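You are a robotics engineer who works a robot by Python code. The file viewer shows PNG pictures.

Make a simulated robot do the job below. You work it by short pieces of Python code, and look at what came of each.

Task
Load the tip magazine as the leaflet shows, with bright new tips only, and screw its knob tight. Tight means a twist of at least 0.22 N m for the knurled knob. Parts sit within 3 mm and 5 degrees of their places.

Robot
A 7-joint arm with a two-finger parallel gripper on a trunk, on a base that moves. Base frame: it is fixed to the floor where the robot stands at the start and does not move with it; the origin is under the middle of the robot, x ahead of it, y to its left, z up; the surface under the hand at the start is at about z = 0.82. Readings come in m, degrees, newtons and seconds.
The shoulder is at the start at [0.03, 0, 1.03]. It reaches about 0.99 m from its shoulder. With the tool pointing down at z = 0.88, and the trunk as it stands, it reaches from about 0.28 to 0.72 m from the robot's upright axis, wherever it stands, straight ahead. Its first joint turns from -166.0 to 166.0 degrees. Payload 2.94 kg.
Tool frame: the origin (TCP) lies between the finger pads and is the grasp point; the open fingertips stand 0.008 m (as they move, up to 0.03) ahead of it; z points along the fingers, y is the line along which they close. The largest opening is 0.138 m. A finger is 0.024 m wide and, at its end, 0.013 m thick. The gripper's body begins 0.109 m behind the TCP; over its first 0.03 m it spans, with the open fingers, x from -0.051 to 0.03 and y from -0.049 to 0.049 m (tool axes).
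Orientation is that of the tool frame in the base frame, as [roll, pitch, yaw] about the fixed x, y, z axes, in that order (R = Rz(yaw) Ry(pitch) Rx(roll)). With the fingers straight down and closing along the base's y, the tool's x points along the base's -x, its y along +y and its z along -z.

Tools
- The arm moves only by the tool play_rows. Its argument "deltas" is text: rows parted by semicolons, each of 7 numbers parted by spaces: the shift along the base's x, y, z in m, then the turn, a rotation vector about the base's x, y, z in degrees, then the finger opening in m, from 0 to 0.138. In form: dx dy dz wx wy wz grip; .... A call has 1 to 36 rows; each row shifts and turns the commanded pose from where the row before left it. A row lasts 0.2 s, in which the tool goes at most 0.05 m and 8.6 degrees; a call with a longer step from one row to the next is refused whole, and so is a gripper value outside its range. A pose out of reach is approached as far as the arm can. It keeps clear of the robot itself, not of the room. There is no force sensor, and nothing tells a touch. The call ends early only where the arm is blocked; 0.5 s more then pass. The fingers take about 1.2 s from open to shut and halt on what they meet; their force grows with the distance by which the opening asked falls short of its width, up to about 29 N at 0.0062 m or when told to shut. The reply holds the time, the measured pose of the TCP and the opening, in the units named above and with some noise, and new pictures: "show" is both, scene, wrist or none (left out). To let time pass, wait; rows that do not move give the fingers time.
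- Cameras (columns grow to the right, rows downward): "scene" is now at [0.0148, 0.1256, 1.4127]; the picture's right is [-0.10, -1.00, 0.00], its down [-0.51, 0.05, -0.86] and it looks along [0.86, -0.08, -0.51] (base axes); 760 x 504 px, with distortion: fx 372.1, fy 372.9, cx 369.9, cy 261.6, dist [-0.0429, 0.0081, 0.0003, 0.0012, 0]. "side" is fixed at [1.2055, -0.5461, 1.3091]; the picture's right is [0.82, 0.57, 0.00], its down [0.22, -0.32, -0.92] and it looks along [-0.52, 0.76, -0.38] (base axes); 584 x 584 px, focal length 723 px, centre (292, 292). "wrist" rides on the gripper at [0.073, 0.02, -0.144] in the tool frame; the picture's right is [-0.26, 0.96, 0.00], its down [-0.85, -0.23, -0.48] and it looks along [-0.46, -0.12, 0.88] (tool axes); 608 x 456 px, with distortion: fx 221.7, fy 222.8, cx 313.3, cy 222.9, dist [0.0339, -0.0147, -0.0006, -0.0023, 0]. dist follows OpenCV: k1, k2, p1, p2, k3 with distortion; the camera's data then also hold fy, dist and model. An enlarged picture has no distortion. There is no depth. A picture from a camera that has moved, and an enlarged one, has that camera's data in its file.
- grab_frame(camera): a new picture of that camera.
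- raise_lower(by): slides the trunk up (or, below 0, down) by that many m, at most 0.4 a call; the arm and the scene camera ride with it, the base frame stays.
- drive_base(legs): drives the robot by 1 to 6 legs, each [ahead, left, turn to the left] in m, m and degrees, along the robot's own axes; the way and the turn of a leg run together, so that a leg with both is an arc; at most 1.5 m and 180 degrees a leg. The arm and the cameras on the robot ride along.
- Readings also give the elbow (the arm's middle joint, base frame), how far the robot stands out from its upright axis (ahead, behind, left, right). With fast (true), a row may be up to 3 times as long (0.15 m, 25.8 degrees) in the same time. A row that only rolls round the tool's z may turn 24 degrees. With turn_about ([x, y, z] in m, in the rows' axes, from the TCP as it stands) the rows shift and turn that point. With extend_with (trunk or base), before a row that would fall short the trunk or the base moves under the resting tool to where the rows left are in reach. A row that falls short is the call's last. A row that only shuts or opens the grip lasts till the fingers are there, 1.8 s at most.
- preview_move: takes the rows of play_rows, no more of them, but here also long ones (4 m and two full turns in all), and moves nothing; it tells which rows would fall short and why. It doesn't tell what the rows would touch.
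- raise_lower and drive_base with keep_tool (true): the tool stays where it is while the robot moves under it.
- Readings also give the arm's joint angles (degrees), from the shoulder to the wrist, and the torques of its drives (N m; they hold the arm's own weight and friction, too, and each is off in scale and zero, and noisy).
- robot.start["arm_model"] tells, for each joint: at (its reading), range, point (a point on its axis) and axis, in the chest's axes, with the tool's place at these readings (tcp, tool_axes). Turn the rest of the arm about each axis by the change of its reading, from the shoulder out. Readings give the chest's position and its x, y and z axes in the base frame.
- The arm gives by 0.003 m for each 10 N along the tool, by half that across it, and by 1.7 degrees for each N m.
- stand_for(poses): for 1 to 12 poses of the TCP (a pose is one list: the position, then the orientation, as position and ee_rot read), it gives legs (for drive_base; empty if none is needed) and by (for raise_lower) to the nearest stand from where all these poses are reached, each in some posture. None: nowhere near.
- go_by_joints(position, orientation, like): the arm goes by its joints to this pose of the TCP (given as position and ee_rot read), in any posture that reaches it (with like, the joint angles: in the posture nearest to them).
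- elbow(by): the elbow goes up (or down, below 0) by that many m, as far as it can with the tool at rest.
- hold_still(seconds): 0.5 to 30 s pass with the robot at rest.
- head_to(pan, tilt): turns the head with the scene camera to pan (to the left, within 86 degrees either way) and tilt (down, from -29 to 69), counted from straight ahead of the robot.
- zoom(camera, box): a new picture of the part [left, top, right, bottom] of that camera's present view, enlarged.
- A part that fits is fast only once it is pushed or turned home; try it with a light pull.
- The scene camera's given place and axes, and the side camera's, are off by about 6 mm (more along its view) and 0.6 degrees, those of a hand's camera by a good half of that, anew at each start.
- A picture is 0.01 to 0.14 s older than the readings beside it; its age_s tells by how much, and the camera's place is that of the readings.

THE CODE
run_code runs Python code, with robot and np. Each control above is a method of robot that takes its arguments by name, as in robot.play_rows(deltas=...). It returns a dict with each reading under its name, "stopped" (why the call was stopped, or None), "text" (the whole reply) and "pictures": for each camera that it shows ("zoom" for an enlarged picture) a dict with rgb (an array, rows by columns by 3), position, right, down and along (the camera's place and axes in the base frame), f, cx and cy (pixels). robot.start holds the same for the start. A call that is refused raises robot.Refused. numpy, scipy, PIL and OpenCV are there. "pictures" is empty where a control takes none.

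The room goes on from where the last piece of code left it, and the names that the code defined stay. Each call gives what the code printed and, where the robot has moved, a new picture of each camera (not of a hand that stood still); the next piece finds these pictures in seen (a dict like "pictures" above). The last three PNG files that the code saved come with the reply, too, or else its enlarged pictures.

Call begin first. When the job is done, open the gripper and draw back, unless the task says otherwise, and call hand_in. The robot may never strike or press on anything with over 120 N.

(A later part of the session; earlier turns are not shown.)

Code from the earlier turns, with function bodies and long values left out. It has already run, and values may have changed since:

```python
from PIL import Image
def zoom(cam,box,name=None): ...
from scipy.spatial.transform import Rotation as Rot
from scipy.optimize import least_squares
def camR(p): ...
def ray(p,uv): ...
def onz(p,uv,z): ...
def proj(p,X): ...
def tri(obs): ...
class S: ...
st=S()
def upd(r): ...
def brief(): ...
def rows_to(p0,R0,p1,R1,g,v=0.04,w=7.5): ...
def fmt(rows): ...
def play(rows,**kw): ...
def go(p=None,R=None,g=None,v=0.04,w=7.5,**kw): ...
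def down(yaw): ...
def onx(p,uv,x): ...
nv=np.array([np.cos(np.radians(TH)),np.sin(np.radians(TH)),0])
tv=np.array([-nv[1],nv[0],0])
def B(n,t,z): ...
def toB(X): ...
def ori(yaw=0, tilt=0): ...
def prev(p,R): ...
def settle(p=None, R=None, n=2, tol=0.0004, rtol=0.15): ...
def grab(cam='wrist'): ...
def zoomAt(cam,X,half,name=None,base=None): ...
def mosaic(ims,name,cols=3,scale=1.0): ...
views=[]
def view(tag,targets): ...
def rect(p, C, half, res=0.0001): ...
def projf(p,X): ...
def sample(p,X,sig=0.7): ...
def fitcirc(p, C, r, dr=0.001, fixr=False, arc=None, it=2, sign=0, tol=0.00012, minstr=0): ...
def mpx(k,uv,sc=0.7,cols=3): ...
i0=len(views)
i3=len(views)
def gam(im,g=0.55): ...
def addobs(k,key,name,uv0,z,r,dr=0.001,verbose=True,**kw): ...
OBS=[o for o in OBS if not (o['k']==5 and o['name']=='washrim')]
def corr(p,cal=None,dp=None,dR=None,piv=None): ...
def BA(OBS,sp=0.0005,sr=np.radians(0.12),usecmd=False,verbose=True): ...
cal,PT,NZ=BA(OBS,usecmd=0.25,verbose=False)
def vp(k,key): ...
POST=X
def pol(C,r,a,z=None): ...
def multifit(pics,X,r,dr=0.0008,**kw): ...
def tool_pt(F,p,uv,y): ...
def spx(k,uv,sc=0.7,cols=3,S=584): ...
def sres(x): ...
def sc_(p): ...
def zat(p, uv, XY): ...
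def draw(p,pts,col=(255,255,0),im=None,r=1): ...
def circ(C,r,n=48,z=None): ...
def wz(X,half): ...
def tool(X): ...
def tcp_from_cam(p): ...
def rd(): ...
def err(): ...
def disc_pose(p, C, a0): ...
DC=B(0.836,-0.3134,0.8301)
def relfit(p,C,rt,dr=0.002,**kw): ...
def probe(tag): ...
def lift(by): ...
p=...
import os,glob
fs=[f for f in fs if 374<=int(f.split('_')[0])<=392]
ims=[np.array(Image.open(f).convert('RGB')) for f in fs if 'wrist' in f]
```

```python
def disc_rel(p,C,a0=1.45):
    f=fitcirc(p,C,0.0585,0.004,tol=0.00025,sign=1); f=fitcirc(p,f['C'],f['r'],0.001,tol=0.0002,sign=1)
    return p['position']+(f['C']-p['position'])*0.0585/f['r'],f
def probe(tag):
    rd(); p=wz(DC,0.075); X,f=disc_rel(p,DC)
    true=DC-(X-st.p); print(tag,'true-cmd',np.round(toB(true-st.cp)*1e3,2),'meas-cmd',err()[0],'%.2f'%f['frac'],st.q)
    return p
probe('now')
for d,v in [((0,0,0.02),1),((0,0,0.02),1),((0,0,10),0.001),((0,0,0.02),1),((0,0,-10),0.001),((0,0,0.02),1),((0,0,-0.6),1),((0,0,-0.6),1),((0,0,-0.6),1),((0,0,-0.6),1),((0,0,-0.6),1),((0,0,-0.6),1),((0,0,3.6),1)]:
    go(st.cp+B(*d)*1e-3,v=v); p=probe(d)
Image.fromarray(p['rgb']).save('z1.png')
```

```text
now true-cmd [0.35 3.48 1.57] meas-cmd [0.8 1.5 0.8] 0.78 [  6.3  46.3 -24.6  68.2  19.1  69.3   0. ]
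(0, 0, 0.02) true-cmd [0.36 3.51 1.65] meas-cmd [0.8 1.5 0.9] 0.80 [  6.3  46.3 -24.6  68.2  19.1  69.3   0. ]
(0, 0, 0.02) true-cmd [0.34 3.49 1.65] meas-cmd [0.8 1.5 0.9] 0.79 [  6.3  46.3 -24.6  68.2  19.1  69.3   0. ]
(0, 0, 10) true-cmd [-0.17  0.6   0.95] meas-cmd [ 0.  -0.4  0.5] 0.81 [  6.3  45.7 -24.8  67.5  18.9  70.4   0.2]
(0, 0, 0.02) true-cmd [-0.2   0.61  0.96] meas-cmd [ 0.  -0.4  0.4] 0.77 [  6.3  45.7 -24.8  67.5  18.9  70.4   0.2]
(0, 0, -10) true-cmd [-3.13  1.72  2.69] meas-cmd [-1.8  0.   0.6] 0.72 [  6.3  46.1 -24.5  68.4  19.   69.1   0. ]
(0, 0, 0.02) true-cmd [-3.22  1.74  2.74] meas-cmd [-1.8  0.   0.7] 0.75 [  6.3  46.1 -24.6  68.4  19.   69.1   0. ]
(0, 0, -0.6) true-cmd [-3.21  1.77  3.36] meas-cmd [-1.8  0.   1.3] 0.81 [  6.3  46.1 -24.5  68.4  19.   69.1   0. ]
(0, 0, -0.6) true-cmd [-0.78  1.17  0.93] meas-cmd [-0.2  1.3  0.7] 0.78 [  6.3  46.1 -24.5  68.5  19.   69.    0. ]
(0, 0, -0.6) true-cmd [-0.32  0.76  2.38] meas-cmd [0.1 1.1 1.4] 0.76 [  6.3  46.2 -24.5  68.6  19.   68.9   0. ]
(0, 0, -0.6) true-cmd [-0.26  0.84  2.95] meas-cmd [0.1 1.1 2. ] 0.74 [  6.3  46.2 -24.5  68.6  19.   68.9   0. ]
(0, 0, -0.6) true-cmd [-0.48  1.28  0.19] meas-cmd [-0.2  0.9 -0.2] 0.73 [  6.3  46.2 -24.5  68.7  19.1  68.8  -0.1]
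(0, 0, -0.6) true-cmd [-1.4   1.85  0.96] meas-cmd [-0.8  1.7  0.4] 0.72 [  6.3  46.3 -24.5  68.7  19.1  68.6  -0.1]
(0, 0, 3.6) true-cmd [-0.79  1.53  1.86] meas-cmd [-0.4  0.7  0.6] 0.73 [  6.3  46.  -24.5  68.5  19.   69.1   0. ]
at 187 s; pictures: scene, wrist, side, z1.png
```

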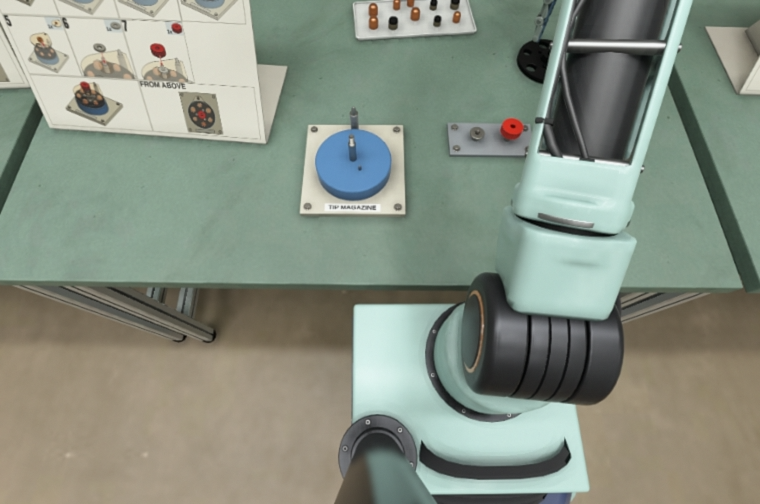

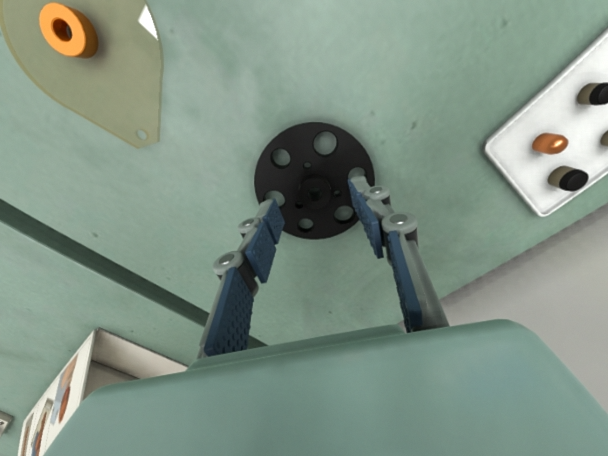

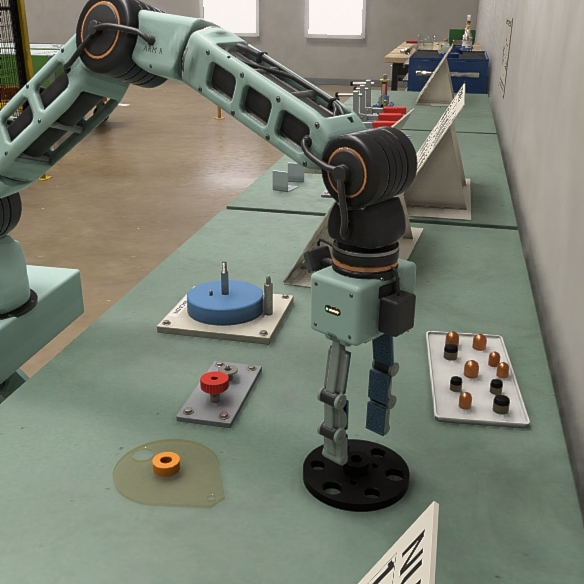

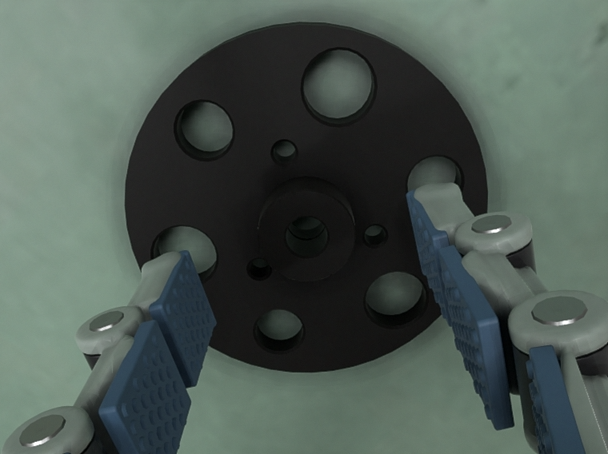

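```python
T=np.array([v['R'].inv().apply(np.array(v['base']['position'])-v['p']) for v in views]); print(T.mean(0),T.std(0))
T2=np.array([(v['R'].inv()*Rot.from_matrix(camR(v['base']))).as_rotvec(degrees=True) for v in views]); print(T2.mean(0),T2.std(0))
print([np.array(views[3]['z']['kp']['position'])-views[3]['base']['position']])
TC=T.mean(0)
def probe(tag):
    rd(); p0=zoomAt('wrist',DC,0.075); p=corr(p0); X,f=disc_rel(p,DC)
    true=DC-(X-p0['position'])-st.R.apply(TC); print(tag,'true-cmd',np.round(toB(true-st.cp)*1e3,2),'meas-cmd',err()[0],'cam-cmd',np.round(toB(p0['position']-st.R.apply(TC)-st.cp)*1e3,1),'%.2f'%f['frac'],st.q)
    return p
probe('now')
for d,v in [((0,0,10),0.001),((0,0,-10),0.001),((0,0,-0.6),1),((0,0,-0.6),1),((0,0,-0.6),1),((0,0.5,0),1),((0,0.5,0),1),((0,-0.5,0),1),((0,-0.5,0),1),((0.5,0,0),1),((-0.5,0,0),1),((0,0,1.8),1)]:
    go(st.cp+B(*d)*1e-3,v=v); p=probe(d)
Image.fromarray(p['rgb']).save('z1.png')
```

```text
[ 0.0727  0.0196 -0.1452] [0.0009 0.0008 0.0008]
[-19.9215 -26.0401 102.7428] [0.1012 0.1057 0.0619]
[array([0., 0., 0.])]
now true-cmd [-0.68  0.56  1.81] meas-cmd [-0.4  0.7  0.6] cam-cmd [-0.3 -0.2  0.5] 0.78 [  6.3  46.1 -24.5  68.5  19.   69.1   0. ]
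(0, 0, 10) true-cmd [-0.9   0.3   2.06] meas-cmd [-1.5  1.6  0. ] cam-cmd [-0.2 -0.5  1.3] 0.76 [  6.3  45.5 -24.6  67.8  18.7  70.3   0.2]
(0, 0, -10) true-cmd [-0.9   1.01  1.31] meas-cmd [ 1.  -0.  -0.2] cam-cmd [-1.   0.2  1. ] 0.80 [  6.4  46.1 -24.4  68.5  18.9  69.1   0.1]
(0, 0, -0.6) true-cmd [-0.92  0.96  1.99] meas-cmd [ 1.  -0.   0.5] cam-cmd [-1.   0.2  1.7] 0.79 [  6.4  46.1 -24.4  68.5  18.9  69.1   0.1]
(0, 0, -0.6) true-cmd [-0.77  0.67  1.61] meas-cmd [-0.6 -0.8  0.7] cam-cmd [-0.3  0.5 -0.1] 0.78 [  6.4  46.1 -24.3  68.5  18.9  68.9   0.1]
(0, 0, -0.6) true-cmd [-0.76  0.66  2.29] meas-cmd [-0.6 -0.8  1.4] cam-cmd [-0.3  0.5  0.5] 0.75 [  6.4  46.1 -24.3  68.5  18.9  68.9   0.1]
(0, 0.5, 0) true-cmd [-0.81  0.12  2.27] meas-cmd [-0.6 -1.3  1.3] cam-cmd [-0.3  0.   0.5] 0.76 [  6.4  46.1 -24.3  68.5  18.9  68.9   0.1]
(0, 0.5, 0) true-cmd [-1.    0.97  2.18] meas-cmd [-0.7 -0.   0.7] cam-cmd [-1.3 -0.1  2. ] 0.81 [  6.3  46.1 -24.3  68.6  18.9  68.9   0.1]
(0, -0.5, 0) true-cmd [-0.51  0.48  2.31] meas-cmd [-0.5  0.4  1.4] cam-cmd [-0.  -0.9  0.8] 0.79 [  6.4  46.1 -24.3  68.5  18.9  69.    0.1]
(0, -0.5, 0) true-cmd [-0.52  1.02  2.41] meas-cmd [-0.5  1.   1.4] cam-cmd [-0.  -0.4  0.8] 0.77 [  6.4  46.1 -24.3  68.5  18.9  69.    0.1]
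(0.5, 0, 0) true-cmd [-0.45  0.99  1.92] meas-cmd [-0.4  1.   1. ] cam-cmd [ 0.  -0.4  0.4] 0.80 [  6.4  46.2 -24.3  68.4  18.9  69.    0.1]
(-0.5, 0, 0) true-cmd [0.07 1.01 1.88] meas-cmd [0.1 1.  1. ] cam-cmd [ 0.5 -0.4  0.4] 0.77 [  6.4  46.2 -24.3  68.4  18.9  69.    0.1]
(0, 0, 1.8) true-cmd [-0.22  0.88  2.2 ] meas-cmd [0.8 1.1 1.1] cam-cmd [ 0.5 -0.2  1.3] 0.79 [  6.4  46.1 -24.3  68.2  18.8  69.2   0.1]
at 203 s; pictures: scene, wrist, side, z1.png
```

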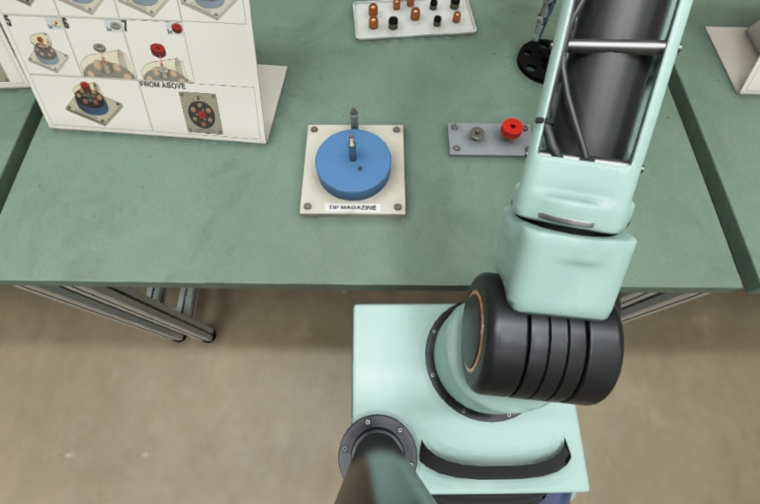

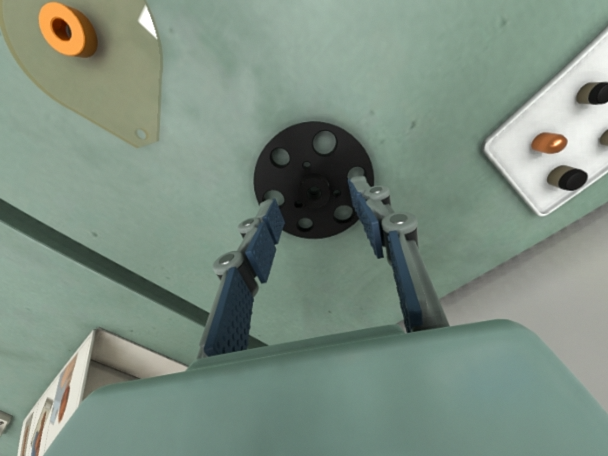

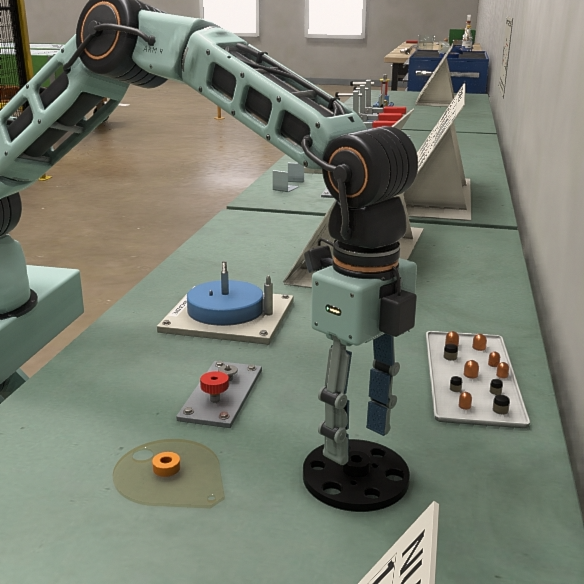

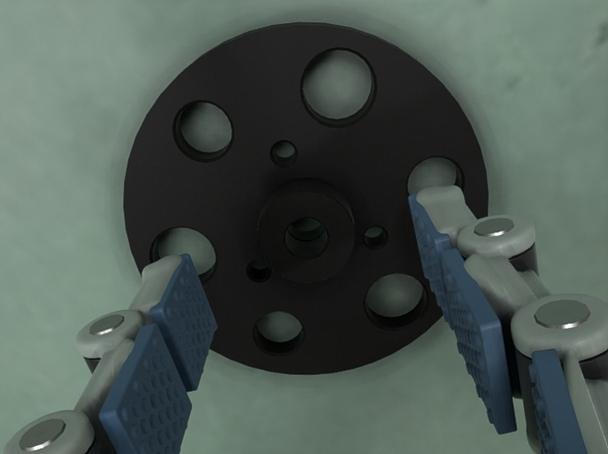

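```python
RC0=Rot.from_rotvec(T2.mean(0),degrees=True)
def campose(p,tp,tR,M):
    R=(tR*M['R']).as_matrix(); q=dict(p); q.update(position=tp+tR.apply(M['t']),right=R[:,0],down=R[:,1],along=R[:,2]); return q
OFF=np.mean([v['p']-v['cp'] for v in views],0); print('off',toB(OFF),np.std([v['p']-v['cp'] for v in views],0))
ro=np.array([(v['R']*v['cR'].inv()).as_rotvec(degrees=True) for v in views]); print(ro.mean(0),ro.std(0))
ro=np.array([(v['cR'].inv()*v['R']).as_rotvec(degrees=True) for v in views]); print(ro.mean(0),ro.std(0))
ro2=np.array([(v['cR'].inv()*Rot.from_matrix(camR(v['base']))*RC0.inv()).as_rotvec(degrees=True) for v in views]); print(ro2.mean(0),ro2.std(0))
def BA2(OBS,scmd=0.00045,srot=0.2):
    names=sorted(set(o['name'] for o in OBS)); ks=sorted(set(o['k'] for o in OBS)); nn=len(names)
    X0=[];r0=[]
    for n in names:
        oo=[o for o in OBS if o['name']==n]; X,e=tri([(corr(o['p']),o['uv']) for o in oo]); X0.append(X)
        r0.append(np.mean([o['ra']*np.linalg.norm(X-o['p']['position']) for o in oo]))
    x0=np.r_[np.zeros(6),np.ravel(X0),r0,np.zeros(6*len(ks))]
    def unpack(x):
        M=dict(t=TC+x[:3],R=RC0*Rot.from_rotvec(x[3:6])); N=x[6+4*nn:].reshape(-1,6)
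        P={k:(views[k]['cp']+OFF+N[j,:3],Rot.from_rotvec(N[j,3:])*views[k]['R']) for j,k in enumerate(ks)}
        return M,x[6:6+3*nn].reshape(-1,3),x[6+3*nn:6+4*nn],N,P
    pri={}
    for k in ks:
        v=views[k]; Rc=Rot.from_matrix(camR(v['base']))*RC0.inv()
        ps=np.array([np.zeros(3),v['p']-v['cp']-OFF,np.array(v['base']['position'])-v['R'].apply(TC)-v['cp']-OFF]); w=1/np.array([scmd,0.00057,0.00057])**2
        rs=np.array([(v['cR']*v['R'].inv()).as_rotvec(),np.zeros(3),(Rc*v['R'].inv()).as_rotvec()]); wr_=1/np.radians([srot,0.08,0.08])**2
        pri[k]=(np.r_[w@ps/w.sum(),wr_@rs/wr_.sum()],np.r_[[w.sum()**-.5]*3,[wr_.sum()**-.5]*3])
    def res(x):
        M,X,rr,N,P=unpack(x); out=[]
        cams={k:((P[k][0]+P[k][1].apply(M['t'])),(P[k][1]*M['R']).as_matrix()) for k in ks}
        for o in OBS:
            i=names.index(o['name']); c,R=cams[o['k']]; p=o['p']; Xc=(X[i]-c)@R; d=np.linalg.norm(Xc); s=o['s']
            out+=[(Xc[0]/Xc[2]-(o['uv'][0]-p['cx'])/p['f'])*d/s,(Xc[1]/Xc[2]-(o['uv'][1]-p['cy'])/p['f'])*d/s,(o['ra']*d-rr[i])/s]
        return np.r_[out,np.ravel([(N[j]-pri[k][0])/pri[k][1] for j,k in enumerate(ks)]),x[:3]/0.003,x[3:6]/np.radians(0.35)]
    s=least_squares(res,x0,loss='soft_l1',f_scale=2,x_scale=1e-3)
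    M,X,rr,N,P=unpack(s.x); sd_=np.sqrt(np.diag(np.linalg.inv(s.jac.T@s.jac)))
    print('cost',s.cost,'t',M['t'],sd_[:3],'dr',np.degrees(s.x[3:6]),np.degrees(sd_[3:6]))
    for i,n in enumerate(names): print(n,toB(X[i]),'r %.5f'%rr[i],sd_[6+3*i:9+3*i])
    print('true-cmd rms',N.std(0)[:3])
    return M,dict(zip(names,X)),P
# add the disc's rim and pockets as features
pics=[vp(i3+k,'ds') for k in range(4)]
for k in range(4):
    for nm,a,r,rh in [('dh1',1.45,0.0421,0.011),('dh2',121.45,0.0421,0.011),('dh3',241.45,0.0421,0.011),('drim',0,0,0.0585)]:
        f=fitcirc(pics[k],pol(PT['dshole'],r,a,0.8301),rh,0.0008,tol=0.00018)
        OBS.append(dict(k=i3+k,p=views[i3+k]['z']['ds'],name=nm,uv=f['uv'],ra=f['r']/np.linalg.norm(f['C']-pics[k]['position']),s=0.00007 if nm=='drim' else 0.00015))
for k in range(6):
    q=vp(i0+k,'post'); f=fitcirc(q,POST,0.007,0.001,tol=0.0002)
    OBS.append(dict(k=i0+k,p=views[i0+k]['z']['post'],name='post',uv=f['uv'],ra=f['r']/np.linalg.norm(f['C']-q['position']),s=0.00015))
M,PT2,PP=BA2([o for o in OBS if not o['name'].startswith('b')])
```

```text
off [ 0.0002 -0.0001  0.0004] [0.0008 0.0008 0.0009]
[ 0.0773  0.0571 -0.1698] [0.1806 0.1649 0.1351]
[-0.1579  0.017   0.1803] [0.153  0.1367 0.1277]
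[-0.158   0.017   0.1803] [0.1432 0.1108 0.1317]
cost 45.587797546348796 t [ 0.072   0.019  -0.1436] [0.0008 0.0005 0.0013] dr [-0.4709 -0.2201  0.0254] [0.149  0.1446 0.2329]
cvhub [ 0.6317 -0.35    0.8367] r 0.01471 [0.0002 0.0002 0.0012]
dh1 [ 0.8776 -0.3122  0.8315] r 0.01071 [0.0004 0.0003 0.001 ]
dh2 [ 0.8142 -0.2775  0.832 ] r 0.01100 [0.0004 0.0003 0.001 ]
dh3 [ 0.816  -0.3497  0.8321] r 0.01112 [0.0003 0.0003 0.001 ]
drim [ 0.8359 -0.3131  0.832 ] r 0.05744 [0.0002 0.0002 0.001 ]
dshole [ 0.8359 -0.3132  0.8459] r 0.00688 [0.0002 0.0002 0.0009]
knobrim [ 0.6411 -0.2049  0.8608] r 0.01742 [0.0002 0.0003 0.0008]
post [0.6453 0.0631 0.885 ] r 0.00685 [0.0005 0.0004 0.0009]
sptop [0.5734 0.0634 0.9159] r 0.00296 [0.0002 0.0002 0.0008]
washrim [ 0.6414 -0.1492  0.8439] r 0.01239 [0.0002 0.0002 0.0009]
true-cmd rms [0.0006 0.0005 0.0004]
at 203 s; pictures: none, as the robot has not moved
```

```python
PT.update(PT2); SP=PT['sptop'].copy()
ROFF=Rot.from_rotvec([-0.158,0.017,0.18],degrees=True)
def est(p=None,mode='cmd'):
    R=st.R
    if p is not None:
        Rc=Rot.from_matrix(camR(p))*RC0.inv(); R=Rot.concatenate([st.R,Rc]).mean()
    if mode=='cmd': return st.cp+OFF,R
    return (st.p+np.array(p['position'])-R.apply(TC))/2,R
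def wz(X,half,mode='cmd'):
    p=zoomAt('wrist',X,half); tp,tR=est(p,mode); q=campose(p,tp,tR,M); q['tp']=tp; q['tR']=tR; return q
def intool(q,X): return q['tR'].inv().apply(np.array(X)-q['tp'])
def sz(X,half=0.04): return sc_(zoomAt('side',X,half))
def goT(p=None,R=None,g=None,**kw):
    # target in the 'true' frame
    return go(None if p is None else np.array(p)-OFF,None if R is None else R*ROFF.inv(),g,**kw)
DC=PT['drim'].copy()
goT(np.r_[DC[:2],0.88],ori(-30,0),0.045); rd()
goT(np.r_[DC[:2],0.866],v=0.005); rd()
p=wz(DC,0.07); f=fitcirc(p,DC,0.0575,0.003,tol=0.00025,sign=1); print(toB(f['C']),f['r'],f['frac'],intool(p,f['C']),err())
s=sz(DC+[0,0,0.015],0.04)
mosaic([gam(p['rgb']),gam(s['rgb'])],'z1.png',cols=2)
```

```text
[ 0.8354 -0.3143  0.832 ] 0.05730772326085047 0.875 [-0.     -0.0015  0.034 ] (array([ 0.4,  1.1, -0.4]), array([ 0.54, -0.15, -0.18]))
at 206 s; pictures: scene, wrist, side, z1.png
```

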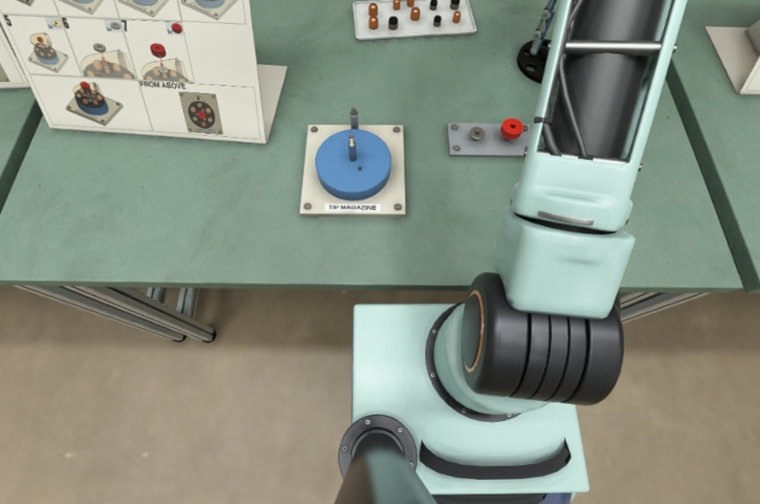

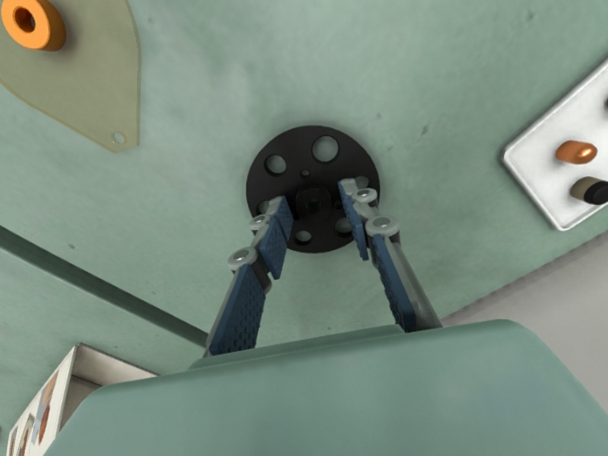

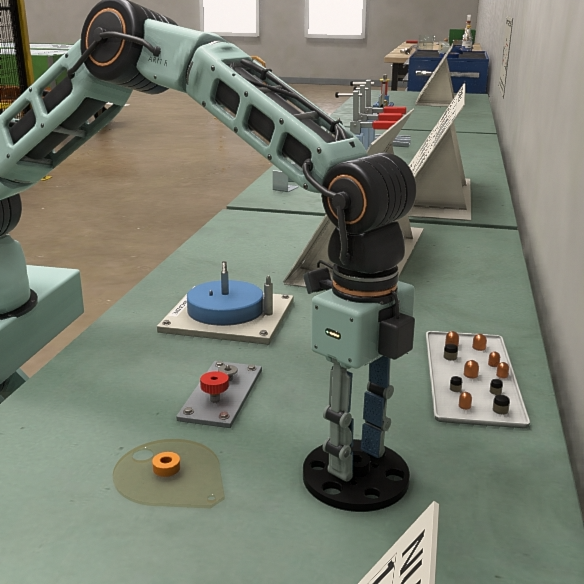

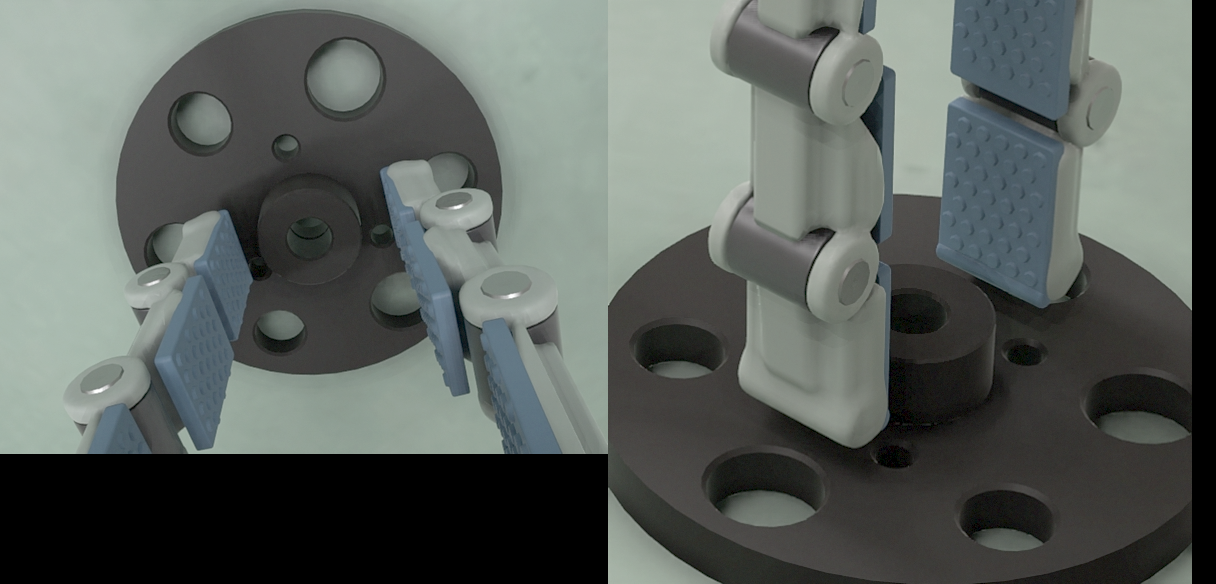

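```python
def rerr(R): return np.round((st.R*R.inv()).as_rotvec(degrees=True),2)
print(rerr(ori(-30,0)))
goT(np.r_[f['C'][:2],0.861],v=0.003); rd()
p=wz(DC,0.07); f=fitcirc(p,DC,0.0575,0.003,tol=0.00025,sign=1); print(toB(f['C']),f['r'],f['frac'],intool(p,f['C']),err(),rerr(ori(-30,0)),st.tau)
go(g=0.031); go(g=0.02); rd(); print('w',st.w,err(),st.tau)
p=wz(DC,0.07); f=fitcirc(p,DC,0.0575,0.003,tol=0.00025,sign=1); print(toB(f['C']),f['r'],f['frac'],intool(p,f['C']))
go(st.cp+[0,0,0.01],v=0.004); go(st.cp+[0,0,0.04],v=0.015); rd(); print('w',st.w,err(),st.tau)
DCh=DC+[0,0,0.05]
p=wz(DCh,0.07); f=fitcirc(p,DCh,0.0575,0.003,tol=0.00025,sign=1); print(toB(f['C']),f['r'],f['frac'],intool(p,f['C']))
s=sz(DCh+[0,0,0.01],0.065)
mosaic([gam(p['rgb']),gam(s['rgb'])],'z1.png',cols=2)
```

```text
[ 0.38 -0.15  0.  ]
[ 0.8349 -0.3131  0.832 ] 0.057264162490616846 0.8416666666666667 [0.0011 0.0005 0.029 ] (array([ 0.1, -0.1,  0.3]), array([ 0.54, -0.15, -0.18])) [ 0.38 -0.15  0.  ] [ -1.11 -22.93  -2.21  -7.71  -0.01   0.07  -0.32]
w 0.0298 (array([0.2, 0. , 0.5]), array([ 0.4 ,  0.27, -0.08])) [ -1.32 -22.36  -2.52  -7.59  -0.17   0.08  -0.26]
[ 0.8345 -0.3136  0.832 ] 0.057188287772497105 0.75 [0.0009 0.     0.0291]
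w 0.0298 (array([0.5, 1.5, 0.4]), array([ 0.4 ,  0.27, -0.08])) [ -1.35 -23.03  -1.97  -8.3    0.01   0.    -0.31]
[ 0.8345 -0.3137  0.882 ] 0.05720908599800346 0.8 [0.0009 0.     0.0291]
at 211 s; pictures: scene, wrist, side, z1.png
```

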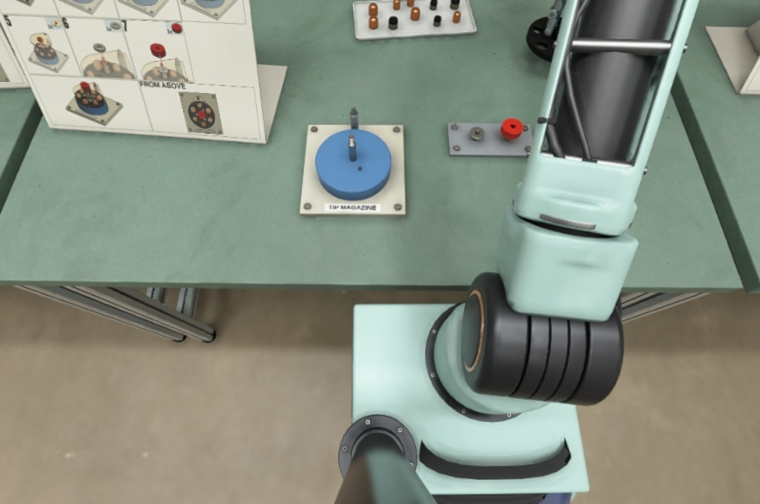

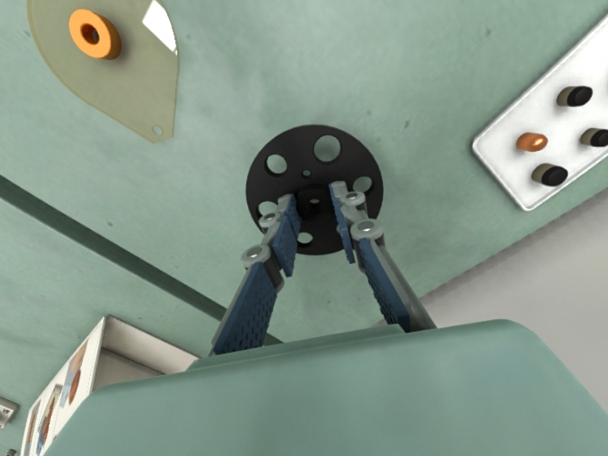

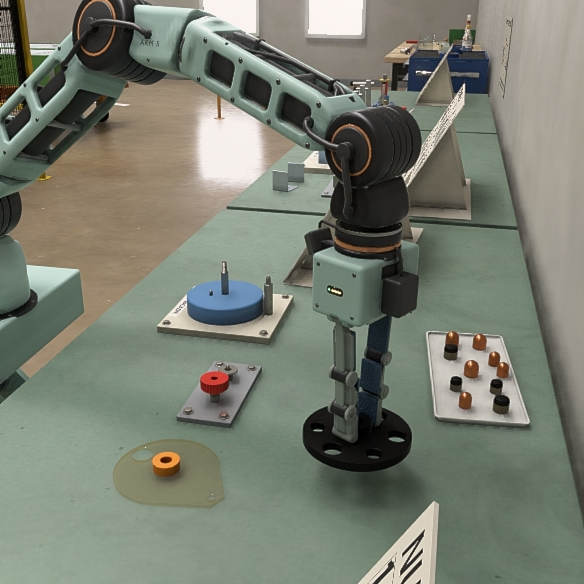

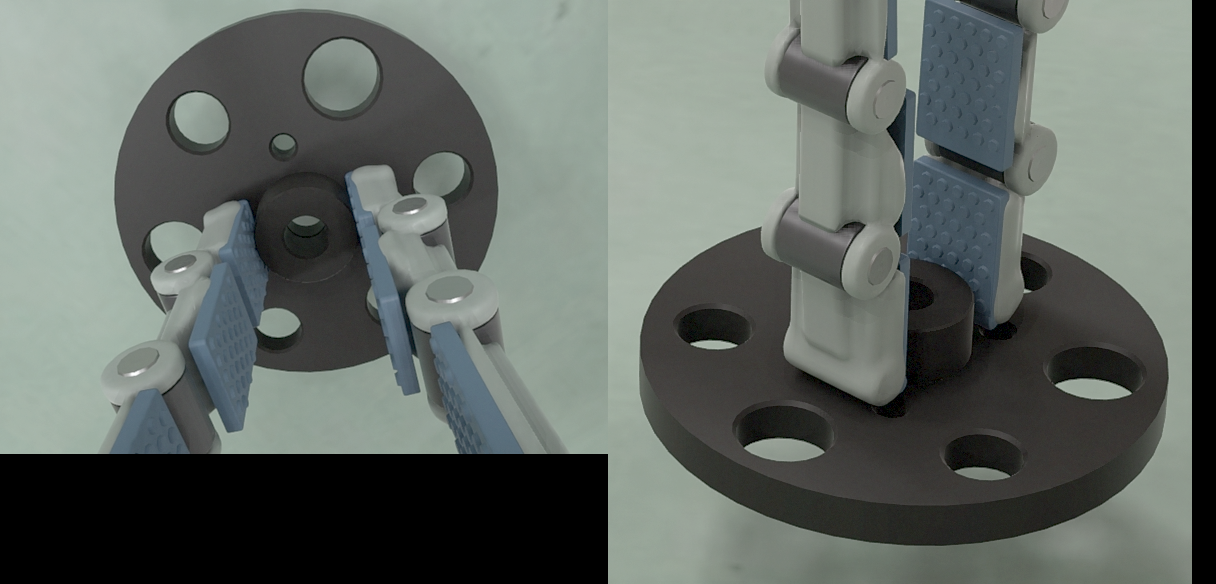

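```python
def vp(k,key):
    p=views[k]['z'][key] if key!='base' else views[k]['base']
    if k in PP: return campose(p,PP[k][0],PP[k][1],M)
    return campose(p,views[k]['cp']+OFF,views[k]['R'],M)
def ortho(p,C,hn,ht,res):
    a=np.arange(-int(ht/res),int(ht/res)+1)*res; b=np.arange(-int(hn/res),int(hn/res)+1)*res
    U,V=np.meshgrid(a,b); X=np.array(C)[None,None,:]-U[...,None]*tv-V[...,None]*nv
    return X
LC=B(0.5015,0.063,0.832)
def lab_img(p,z,res=0.0002):
    X=ortho(p,np.r_[LC[:2],z],0.011,0.054,res); return sample(p,X).mean(2)
def ncc(a,b):
    m=np.isfinite(a)&np.isfinite(b); a=a[m]-a[m].mean(); b=b[m]-b[m].mean(); return a@b/np.sqrt((a@a)*(b@b))
for z in np.arange(0.829,0.8365,0.0005):
    I=[lab_img(vp(i0+k,'mg'),z)[25:-25] for k in (2,3,4)]
    print('%.4f'%z,np.round([ncc(I[0],I[1]),ncc(I[0],I[2]),ncc(I[1],I[2])],3),end=' | ')
mosaic([np.repeat(np.nan_to_num(lab_img(vp(i0+k,'mg'),0.8325))[...,None],3,2).astype(np.uint8) for k in range(6)],'z1.png',cols=2)
go(np.r_[st.cp[:2],0.975],v=0.025)
goT(B(0.66,-0.10,0.985),ori(0,0),v=0.03)
goT(np.r_[SP[:2],0.975],ori(28.5,0),v=0.03); rd(); brief(); print(err(),rerr(ori(28.5,0)),st.r['elbow'])
```

```text
0.8290 [0.119 0.206 0.333] | 0.8295 [0.09  0.221 0.362] | 0.8300 [0.075 0.266 0.396] | 0.8305 [0.089 0.344 0.436] | 0.8310 [0.15  0.45  0.479] | 0.8315 [0.263 0.569 0.523] | 0.8320 [0.42  0.679 0.565] | 0.8325 [0.594 0.758 0.604] | 0.8330 [0.743 0.79  0.639] | 0.8335 [0.825 0.769 0.667] | 0.8340 [0.815 0.701 0.687] | 0.8345 [0.717 0.603 0.696] | 0.8350 [0.56  0.497 0.696] | 0.8355 [0.387 0.402 0.687] | 0.8360 [0.238 0.335 0.67 ] | 0.8365 [0.138 0.301 0.647] | t 218.3 pos [0.503, 0.2805, 0.9759] rot [180.0, 0.1, -128.8] w 0.0298 q [13.1, 0.8, 42.1, 118.9, -0.5, 60.4, 1.1] stopped None
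(array([-1.1,  3.2,  1.3]), array([0.16, 0.07, 0.02])) [ 0.08 -0.06  0.2 ] [0.3065, 0.0251, 1.3898]
at 218 s; pictures: scene, wrist, side, z1.png
```

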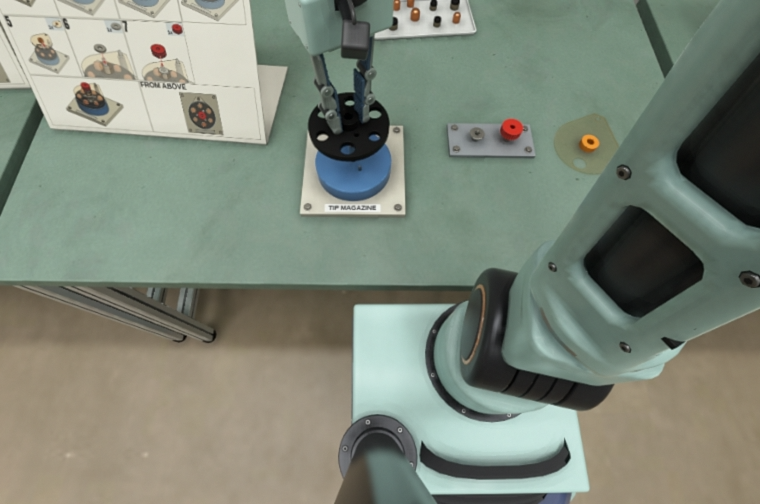

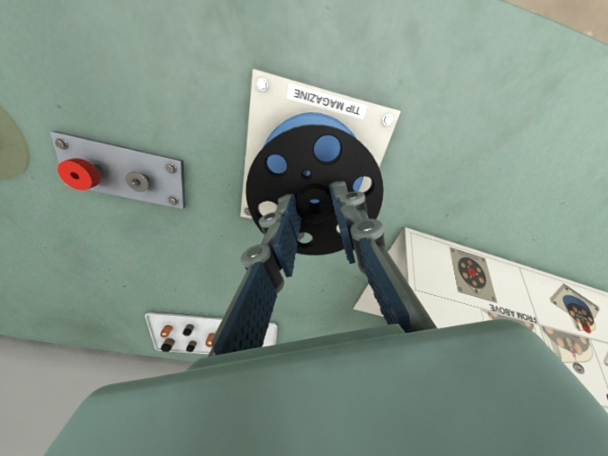

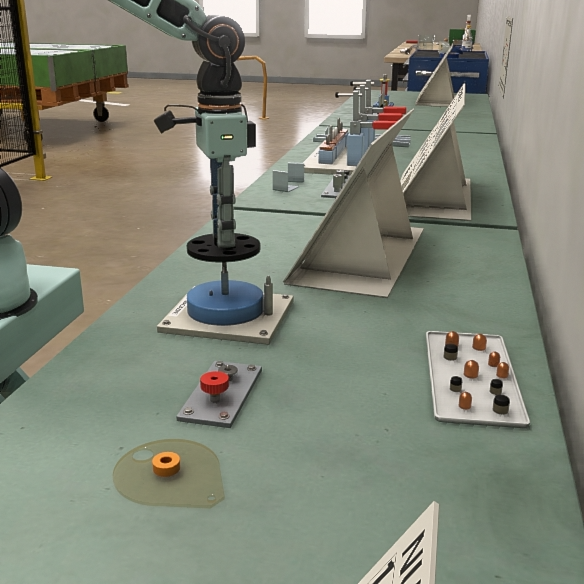

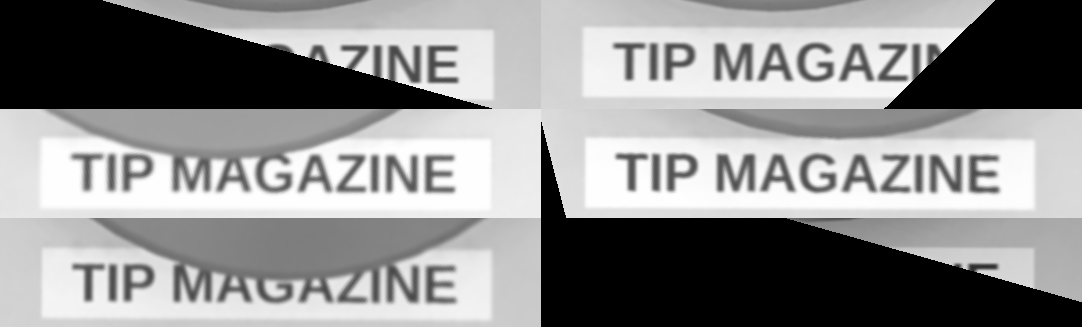

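```python
LZ=0.8335; LC=B(0.500,0.0632,LZ)
LX=ortho(None,LC,0.0068,0.047,0.00025).reshape(-1,3)
REF=sample(vp(i0+3,'mg'),LX,1.0).mean(1)
def locate(q,X=None,ref=None,search=0.005,C=None):
    # shift (and yaw) d such that the label seen by camera q lies at X+d; so the true camera is at q - d
    X=LX if X is None else X; ref=REF if ref is None else ref; C=LC if C is None else C
    def warp(x,Y): return C+Rot.from_rotvec([0,0,x[3]]).apply(Y-C)+x[:3]
    def nrm(a): return (a-np.nanmean(a))/np.nanstd(a)
    best=(-2,None); sub=slice(None,None,7)
    for dn in np.arange(-search,search+1e-9,0.001):
        for dt_ in np.arange(-search,search+1e-9,0.001):
            x=np.r_[B(dn,dt_,0),0]; c=ncc(sample(q,warp(x,X[sub]),2.0).mean(1),ref[sub])
            if c>best[0]: best=(c,x)
    x=best[1]
    for sig in (2.5,1.2):
        s=least_squares(lambda x:np.nan_to_num(nrm(sample(q,warp(x,X),sig).mean(1))-nrm(ref)),x,x_scale=[1e-3,1e-3,1e-3,1e-2],diff_step=None,loss='soft_l1',f_scale=0.5,jac='3-point'); x=s.x
    return x[:3],np.degrees(x[3]),ncc(sample(q,warp(x,X),1.2).mean(1),ref)
def held_disc(q):
    C=q['tp']+q['tR'].apply([-0.0004,-0.0003,0.0323])
    f=fitcirc(q,C,0.0583,0.002,tol=0.00025,sign=1); C=f['C']
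    yaw=(q['tR']*ori(0,0).inv()).as_rotvec(degrees=True)[2]; a0=1.45+30+yaw; out=[]
    for a in (0,120,240,60,180,300):
        g=fitcirc(q,pol(C,0.042,a0+a),0.011 if a%120==0 else 0.009,0.0012,tol=0.00018)
        if g is not None and g['frac']>0.6:
            d=toB(g['C']-C); out.append((round(np.degrees(np.arctan2(d[1],d[0]))%360,2),round(np.hypot(d[0],d[1]),5)))
    return C,f['r'],out
def check_disc():
    rd(); q=wz(LC,0.045); d,yw,c=locate(q); print('label shift',np.round(toB(d)*1e3,2),'yaw %.2f ncc %.3f'%(yw,c),'meas-cmd',err()[0])
    h=wz(st.cp+[0,0,-0.032],0.068); C,r,out=held_disc(h); print('disc',toB(C),r,out,'in tool',intool(h,C))
    print('disc - spindle',np.round(toB(C-(SP+d))*1e3,2))
    return q,h,C,d
q,h,C,d=check_disc()
mosaic([q,gam(h['rgb'])],'z1.png',cols=2)
```

```text
label shift [ 1.17 -2.09  0.37] yaw 0.03 ncc 0.981 meas-cmd [-1.1  3.2  1.3]
disc [0.574  0.0634 0.9427] 0.05834118601974481 [(np.float64(60.09), np.float64(0.042)), (np.float64(179.95), np.float64(0.04259)), (np.float64(299.09), np.float64(0.04191)), (np.float64(120.43), np.float64(0.04219)), (np.float64(239.11), np.float64(0.04243)), (np.float64(359.49), np.float64(0.04174))] in tool [-0.0006 -0.0003  0.0323]
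disc - spindle [-0.49  2.13 26.38]
at 219 s; pictures: scene, wrist, side, z1.png
```

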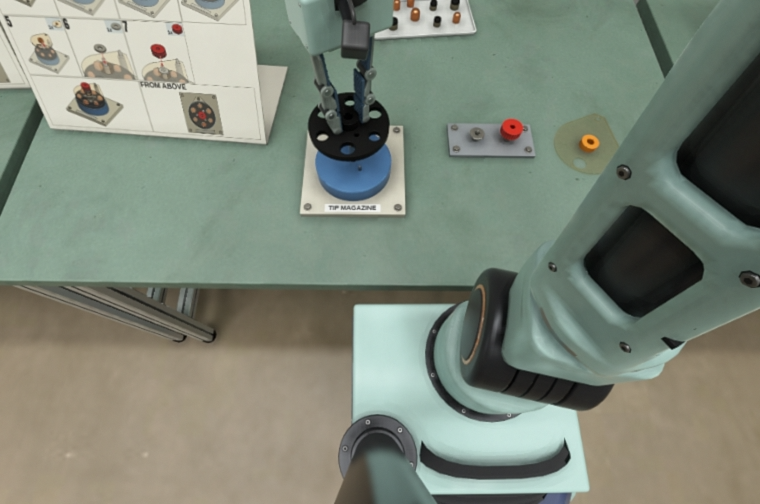

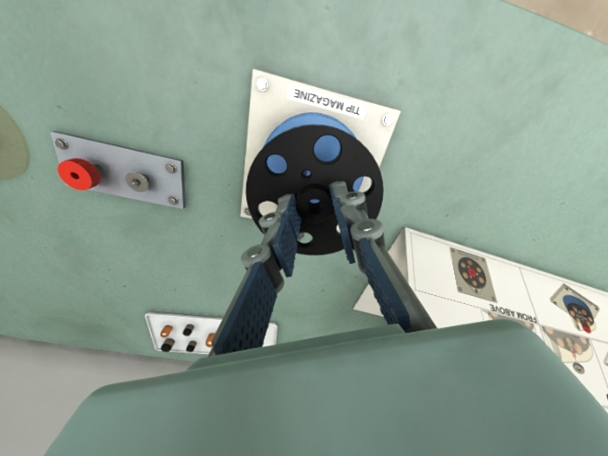

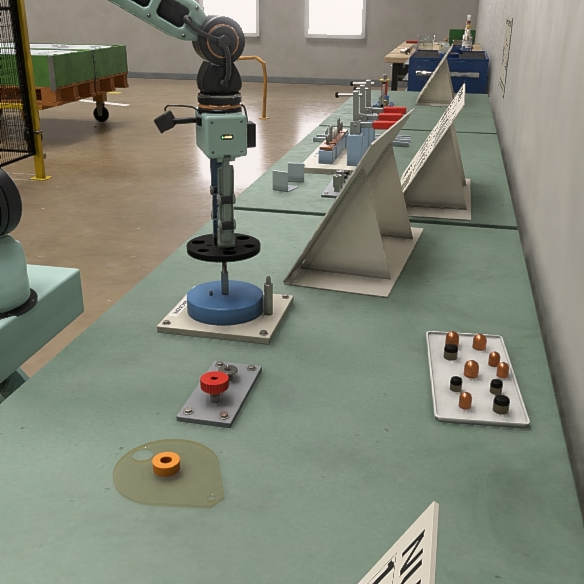

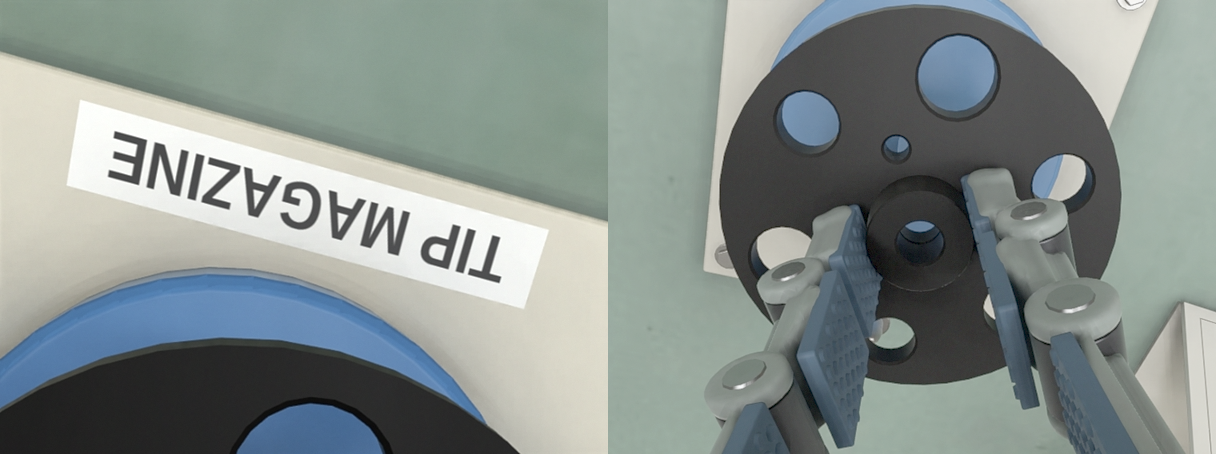

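```python
e=C-(SP+d); go(st.cp+np.r_[-e[:2]*0.5,-0.012],v=0.004)
q,h,C,d=check_disc()
for i in range(3):
    e=C-(SP+d)
    if np.linalg.norm(e[:2])<0.0004: break
    go(st.cp+np.r_[-e[:2],-0.0007]); q,h,C,d=check_disc()
s=sz(SP,0.04)
mosaic([gam(s['rgb']),gam(h['rgb'])],'z1.png',cols=2)
```

```text
label shift [ 0.41 -0.88  0.13] yaw 0.02 ncc 0.980 meas-cmd [-0.3  0.5  0.5]
disc [0.5742 0.0623 0.9307] 0.058317442582897484 [(np.float64(60.15), np.float64(0.04205)), (np.float64(179.89), np.float64(0.04255)), (np.float64(299.24), np.float64(0.04193)), (np.float64(120.37), np.float64(0.04221)), (np.float64(239.14), np.float64(0.0424)), (np.float64(359.49), np.float64(0.04181))] in tool [-0.0005 -0.0004  0.0323]
disc - spindle [ 0.44 -0.21 14.63]
label shift [ 0.82 -0.65  0.32] yaw 0.03 ncc 0.980 meas-cmd [ 0.5  1.7 -0.2]
disc [0.5738 0.0626 0.93  ] 0.05830665866347918 [(np.float64(59.85), np.float64(0.04194)), (np.float64(179.99), np.float64(0.04254)), (np.float64(299.11), np.float64(0.04193)), (np.float64(120.4), np.float64(0.04218)), (np.float64(239.2), np.float64(0.04242)), (np.float64(359.47), np.float64(0.04177))] in tool [-0.0005 -0.0003  0.0323]
disc - spindle [-0.43 -0.14 13.73]
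label shift [ 0.26 -0.49  0.01] yaw -0.03 ncc 0.980 meas-cmd [0.4 1.  1.3]
disc [0.5742 0.0627 0.9293] 0.05833806169043556 [(np.float64(60.07), np.float64(0.0418)), (np.float64(179.9), np.float64(0.04256)), (np.float64(299.34), np.float64(0.04192)), (np.float64(119.48), np.float64(0.04245)), (np.float64(239.09), np.float64(0.04243)), (np.float64(359.45), np.float64(0.04173))] in tool [-0.0005 -0.0003  0.0323]
disc - spindle [ 0.59 -0.2  13.34]
label shift [ 0.61 -0.37  0.14] yaw -0.03 ncc 0.980 meas-cmd [1.3 0.1 1.1]
disc [0.5736 0.0629 0.9286] 0.05831912837277589 [(np.float64(59.73), np.float64(0.04205)), (np.float64(179.89), np.float64(0.04255)), (np.float64(299.36), np.float64(0.0419)), (np.float64(120.37), np.float64(0.04217)), (np.float64(239.1), np.float64(0.04242)), (np.float64(359.52), np.float64(0.04177))] in tool [-0.0005 -0.0003  0.0323]
disc - spindle [-0.35 -0.16 12.51]
at 224 s; pictures: scene, wrist, side, z1.png
```

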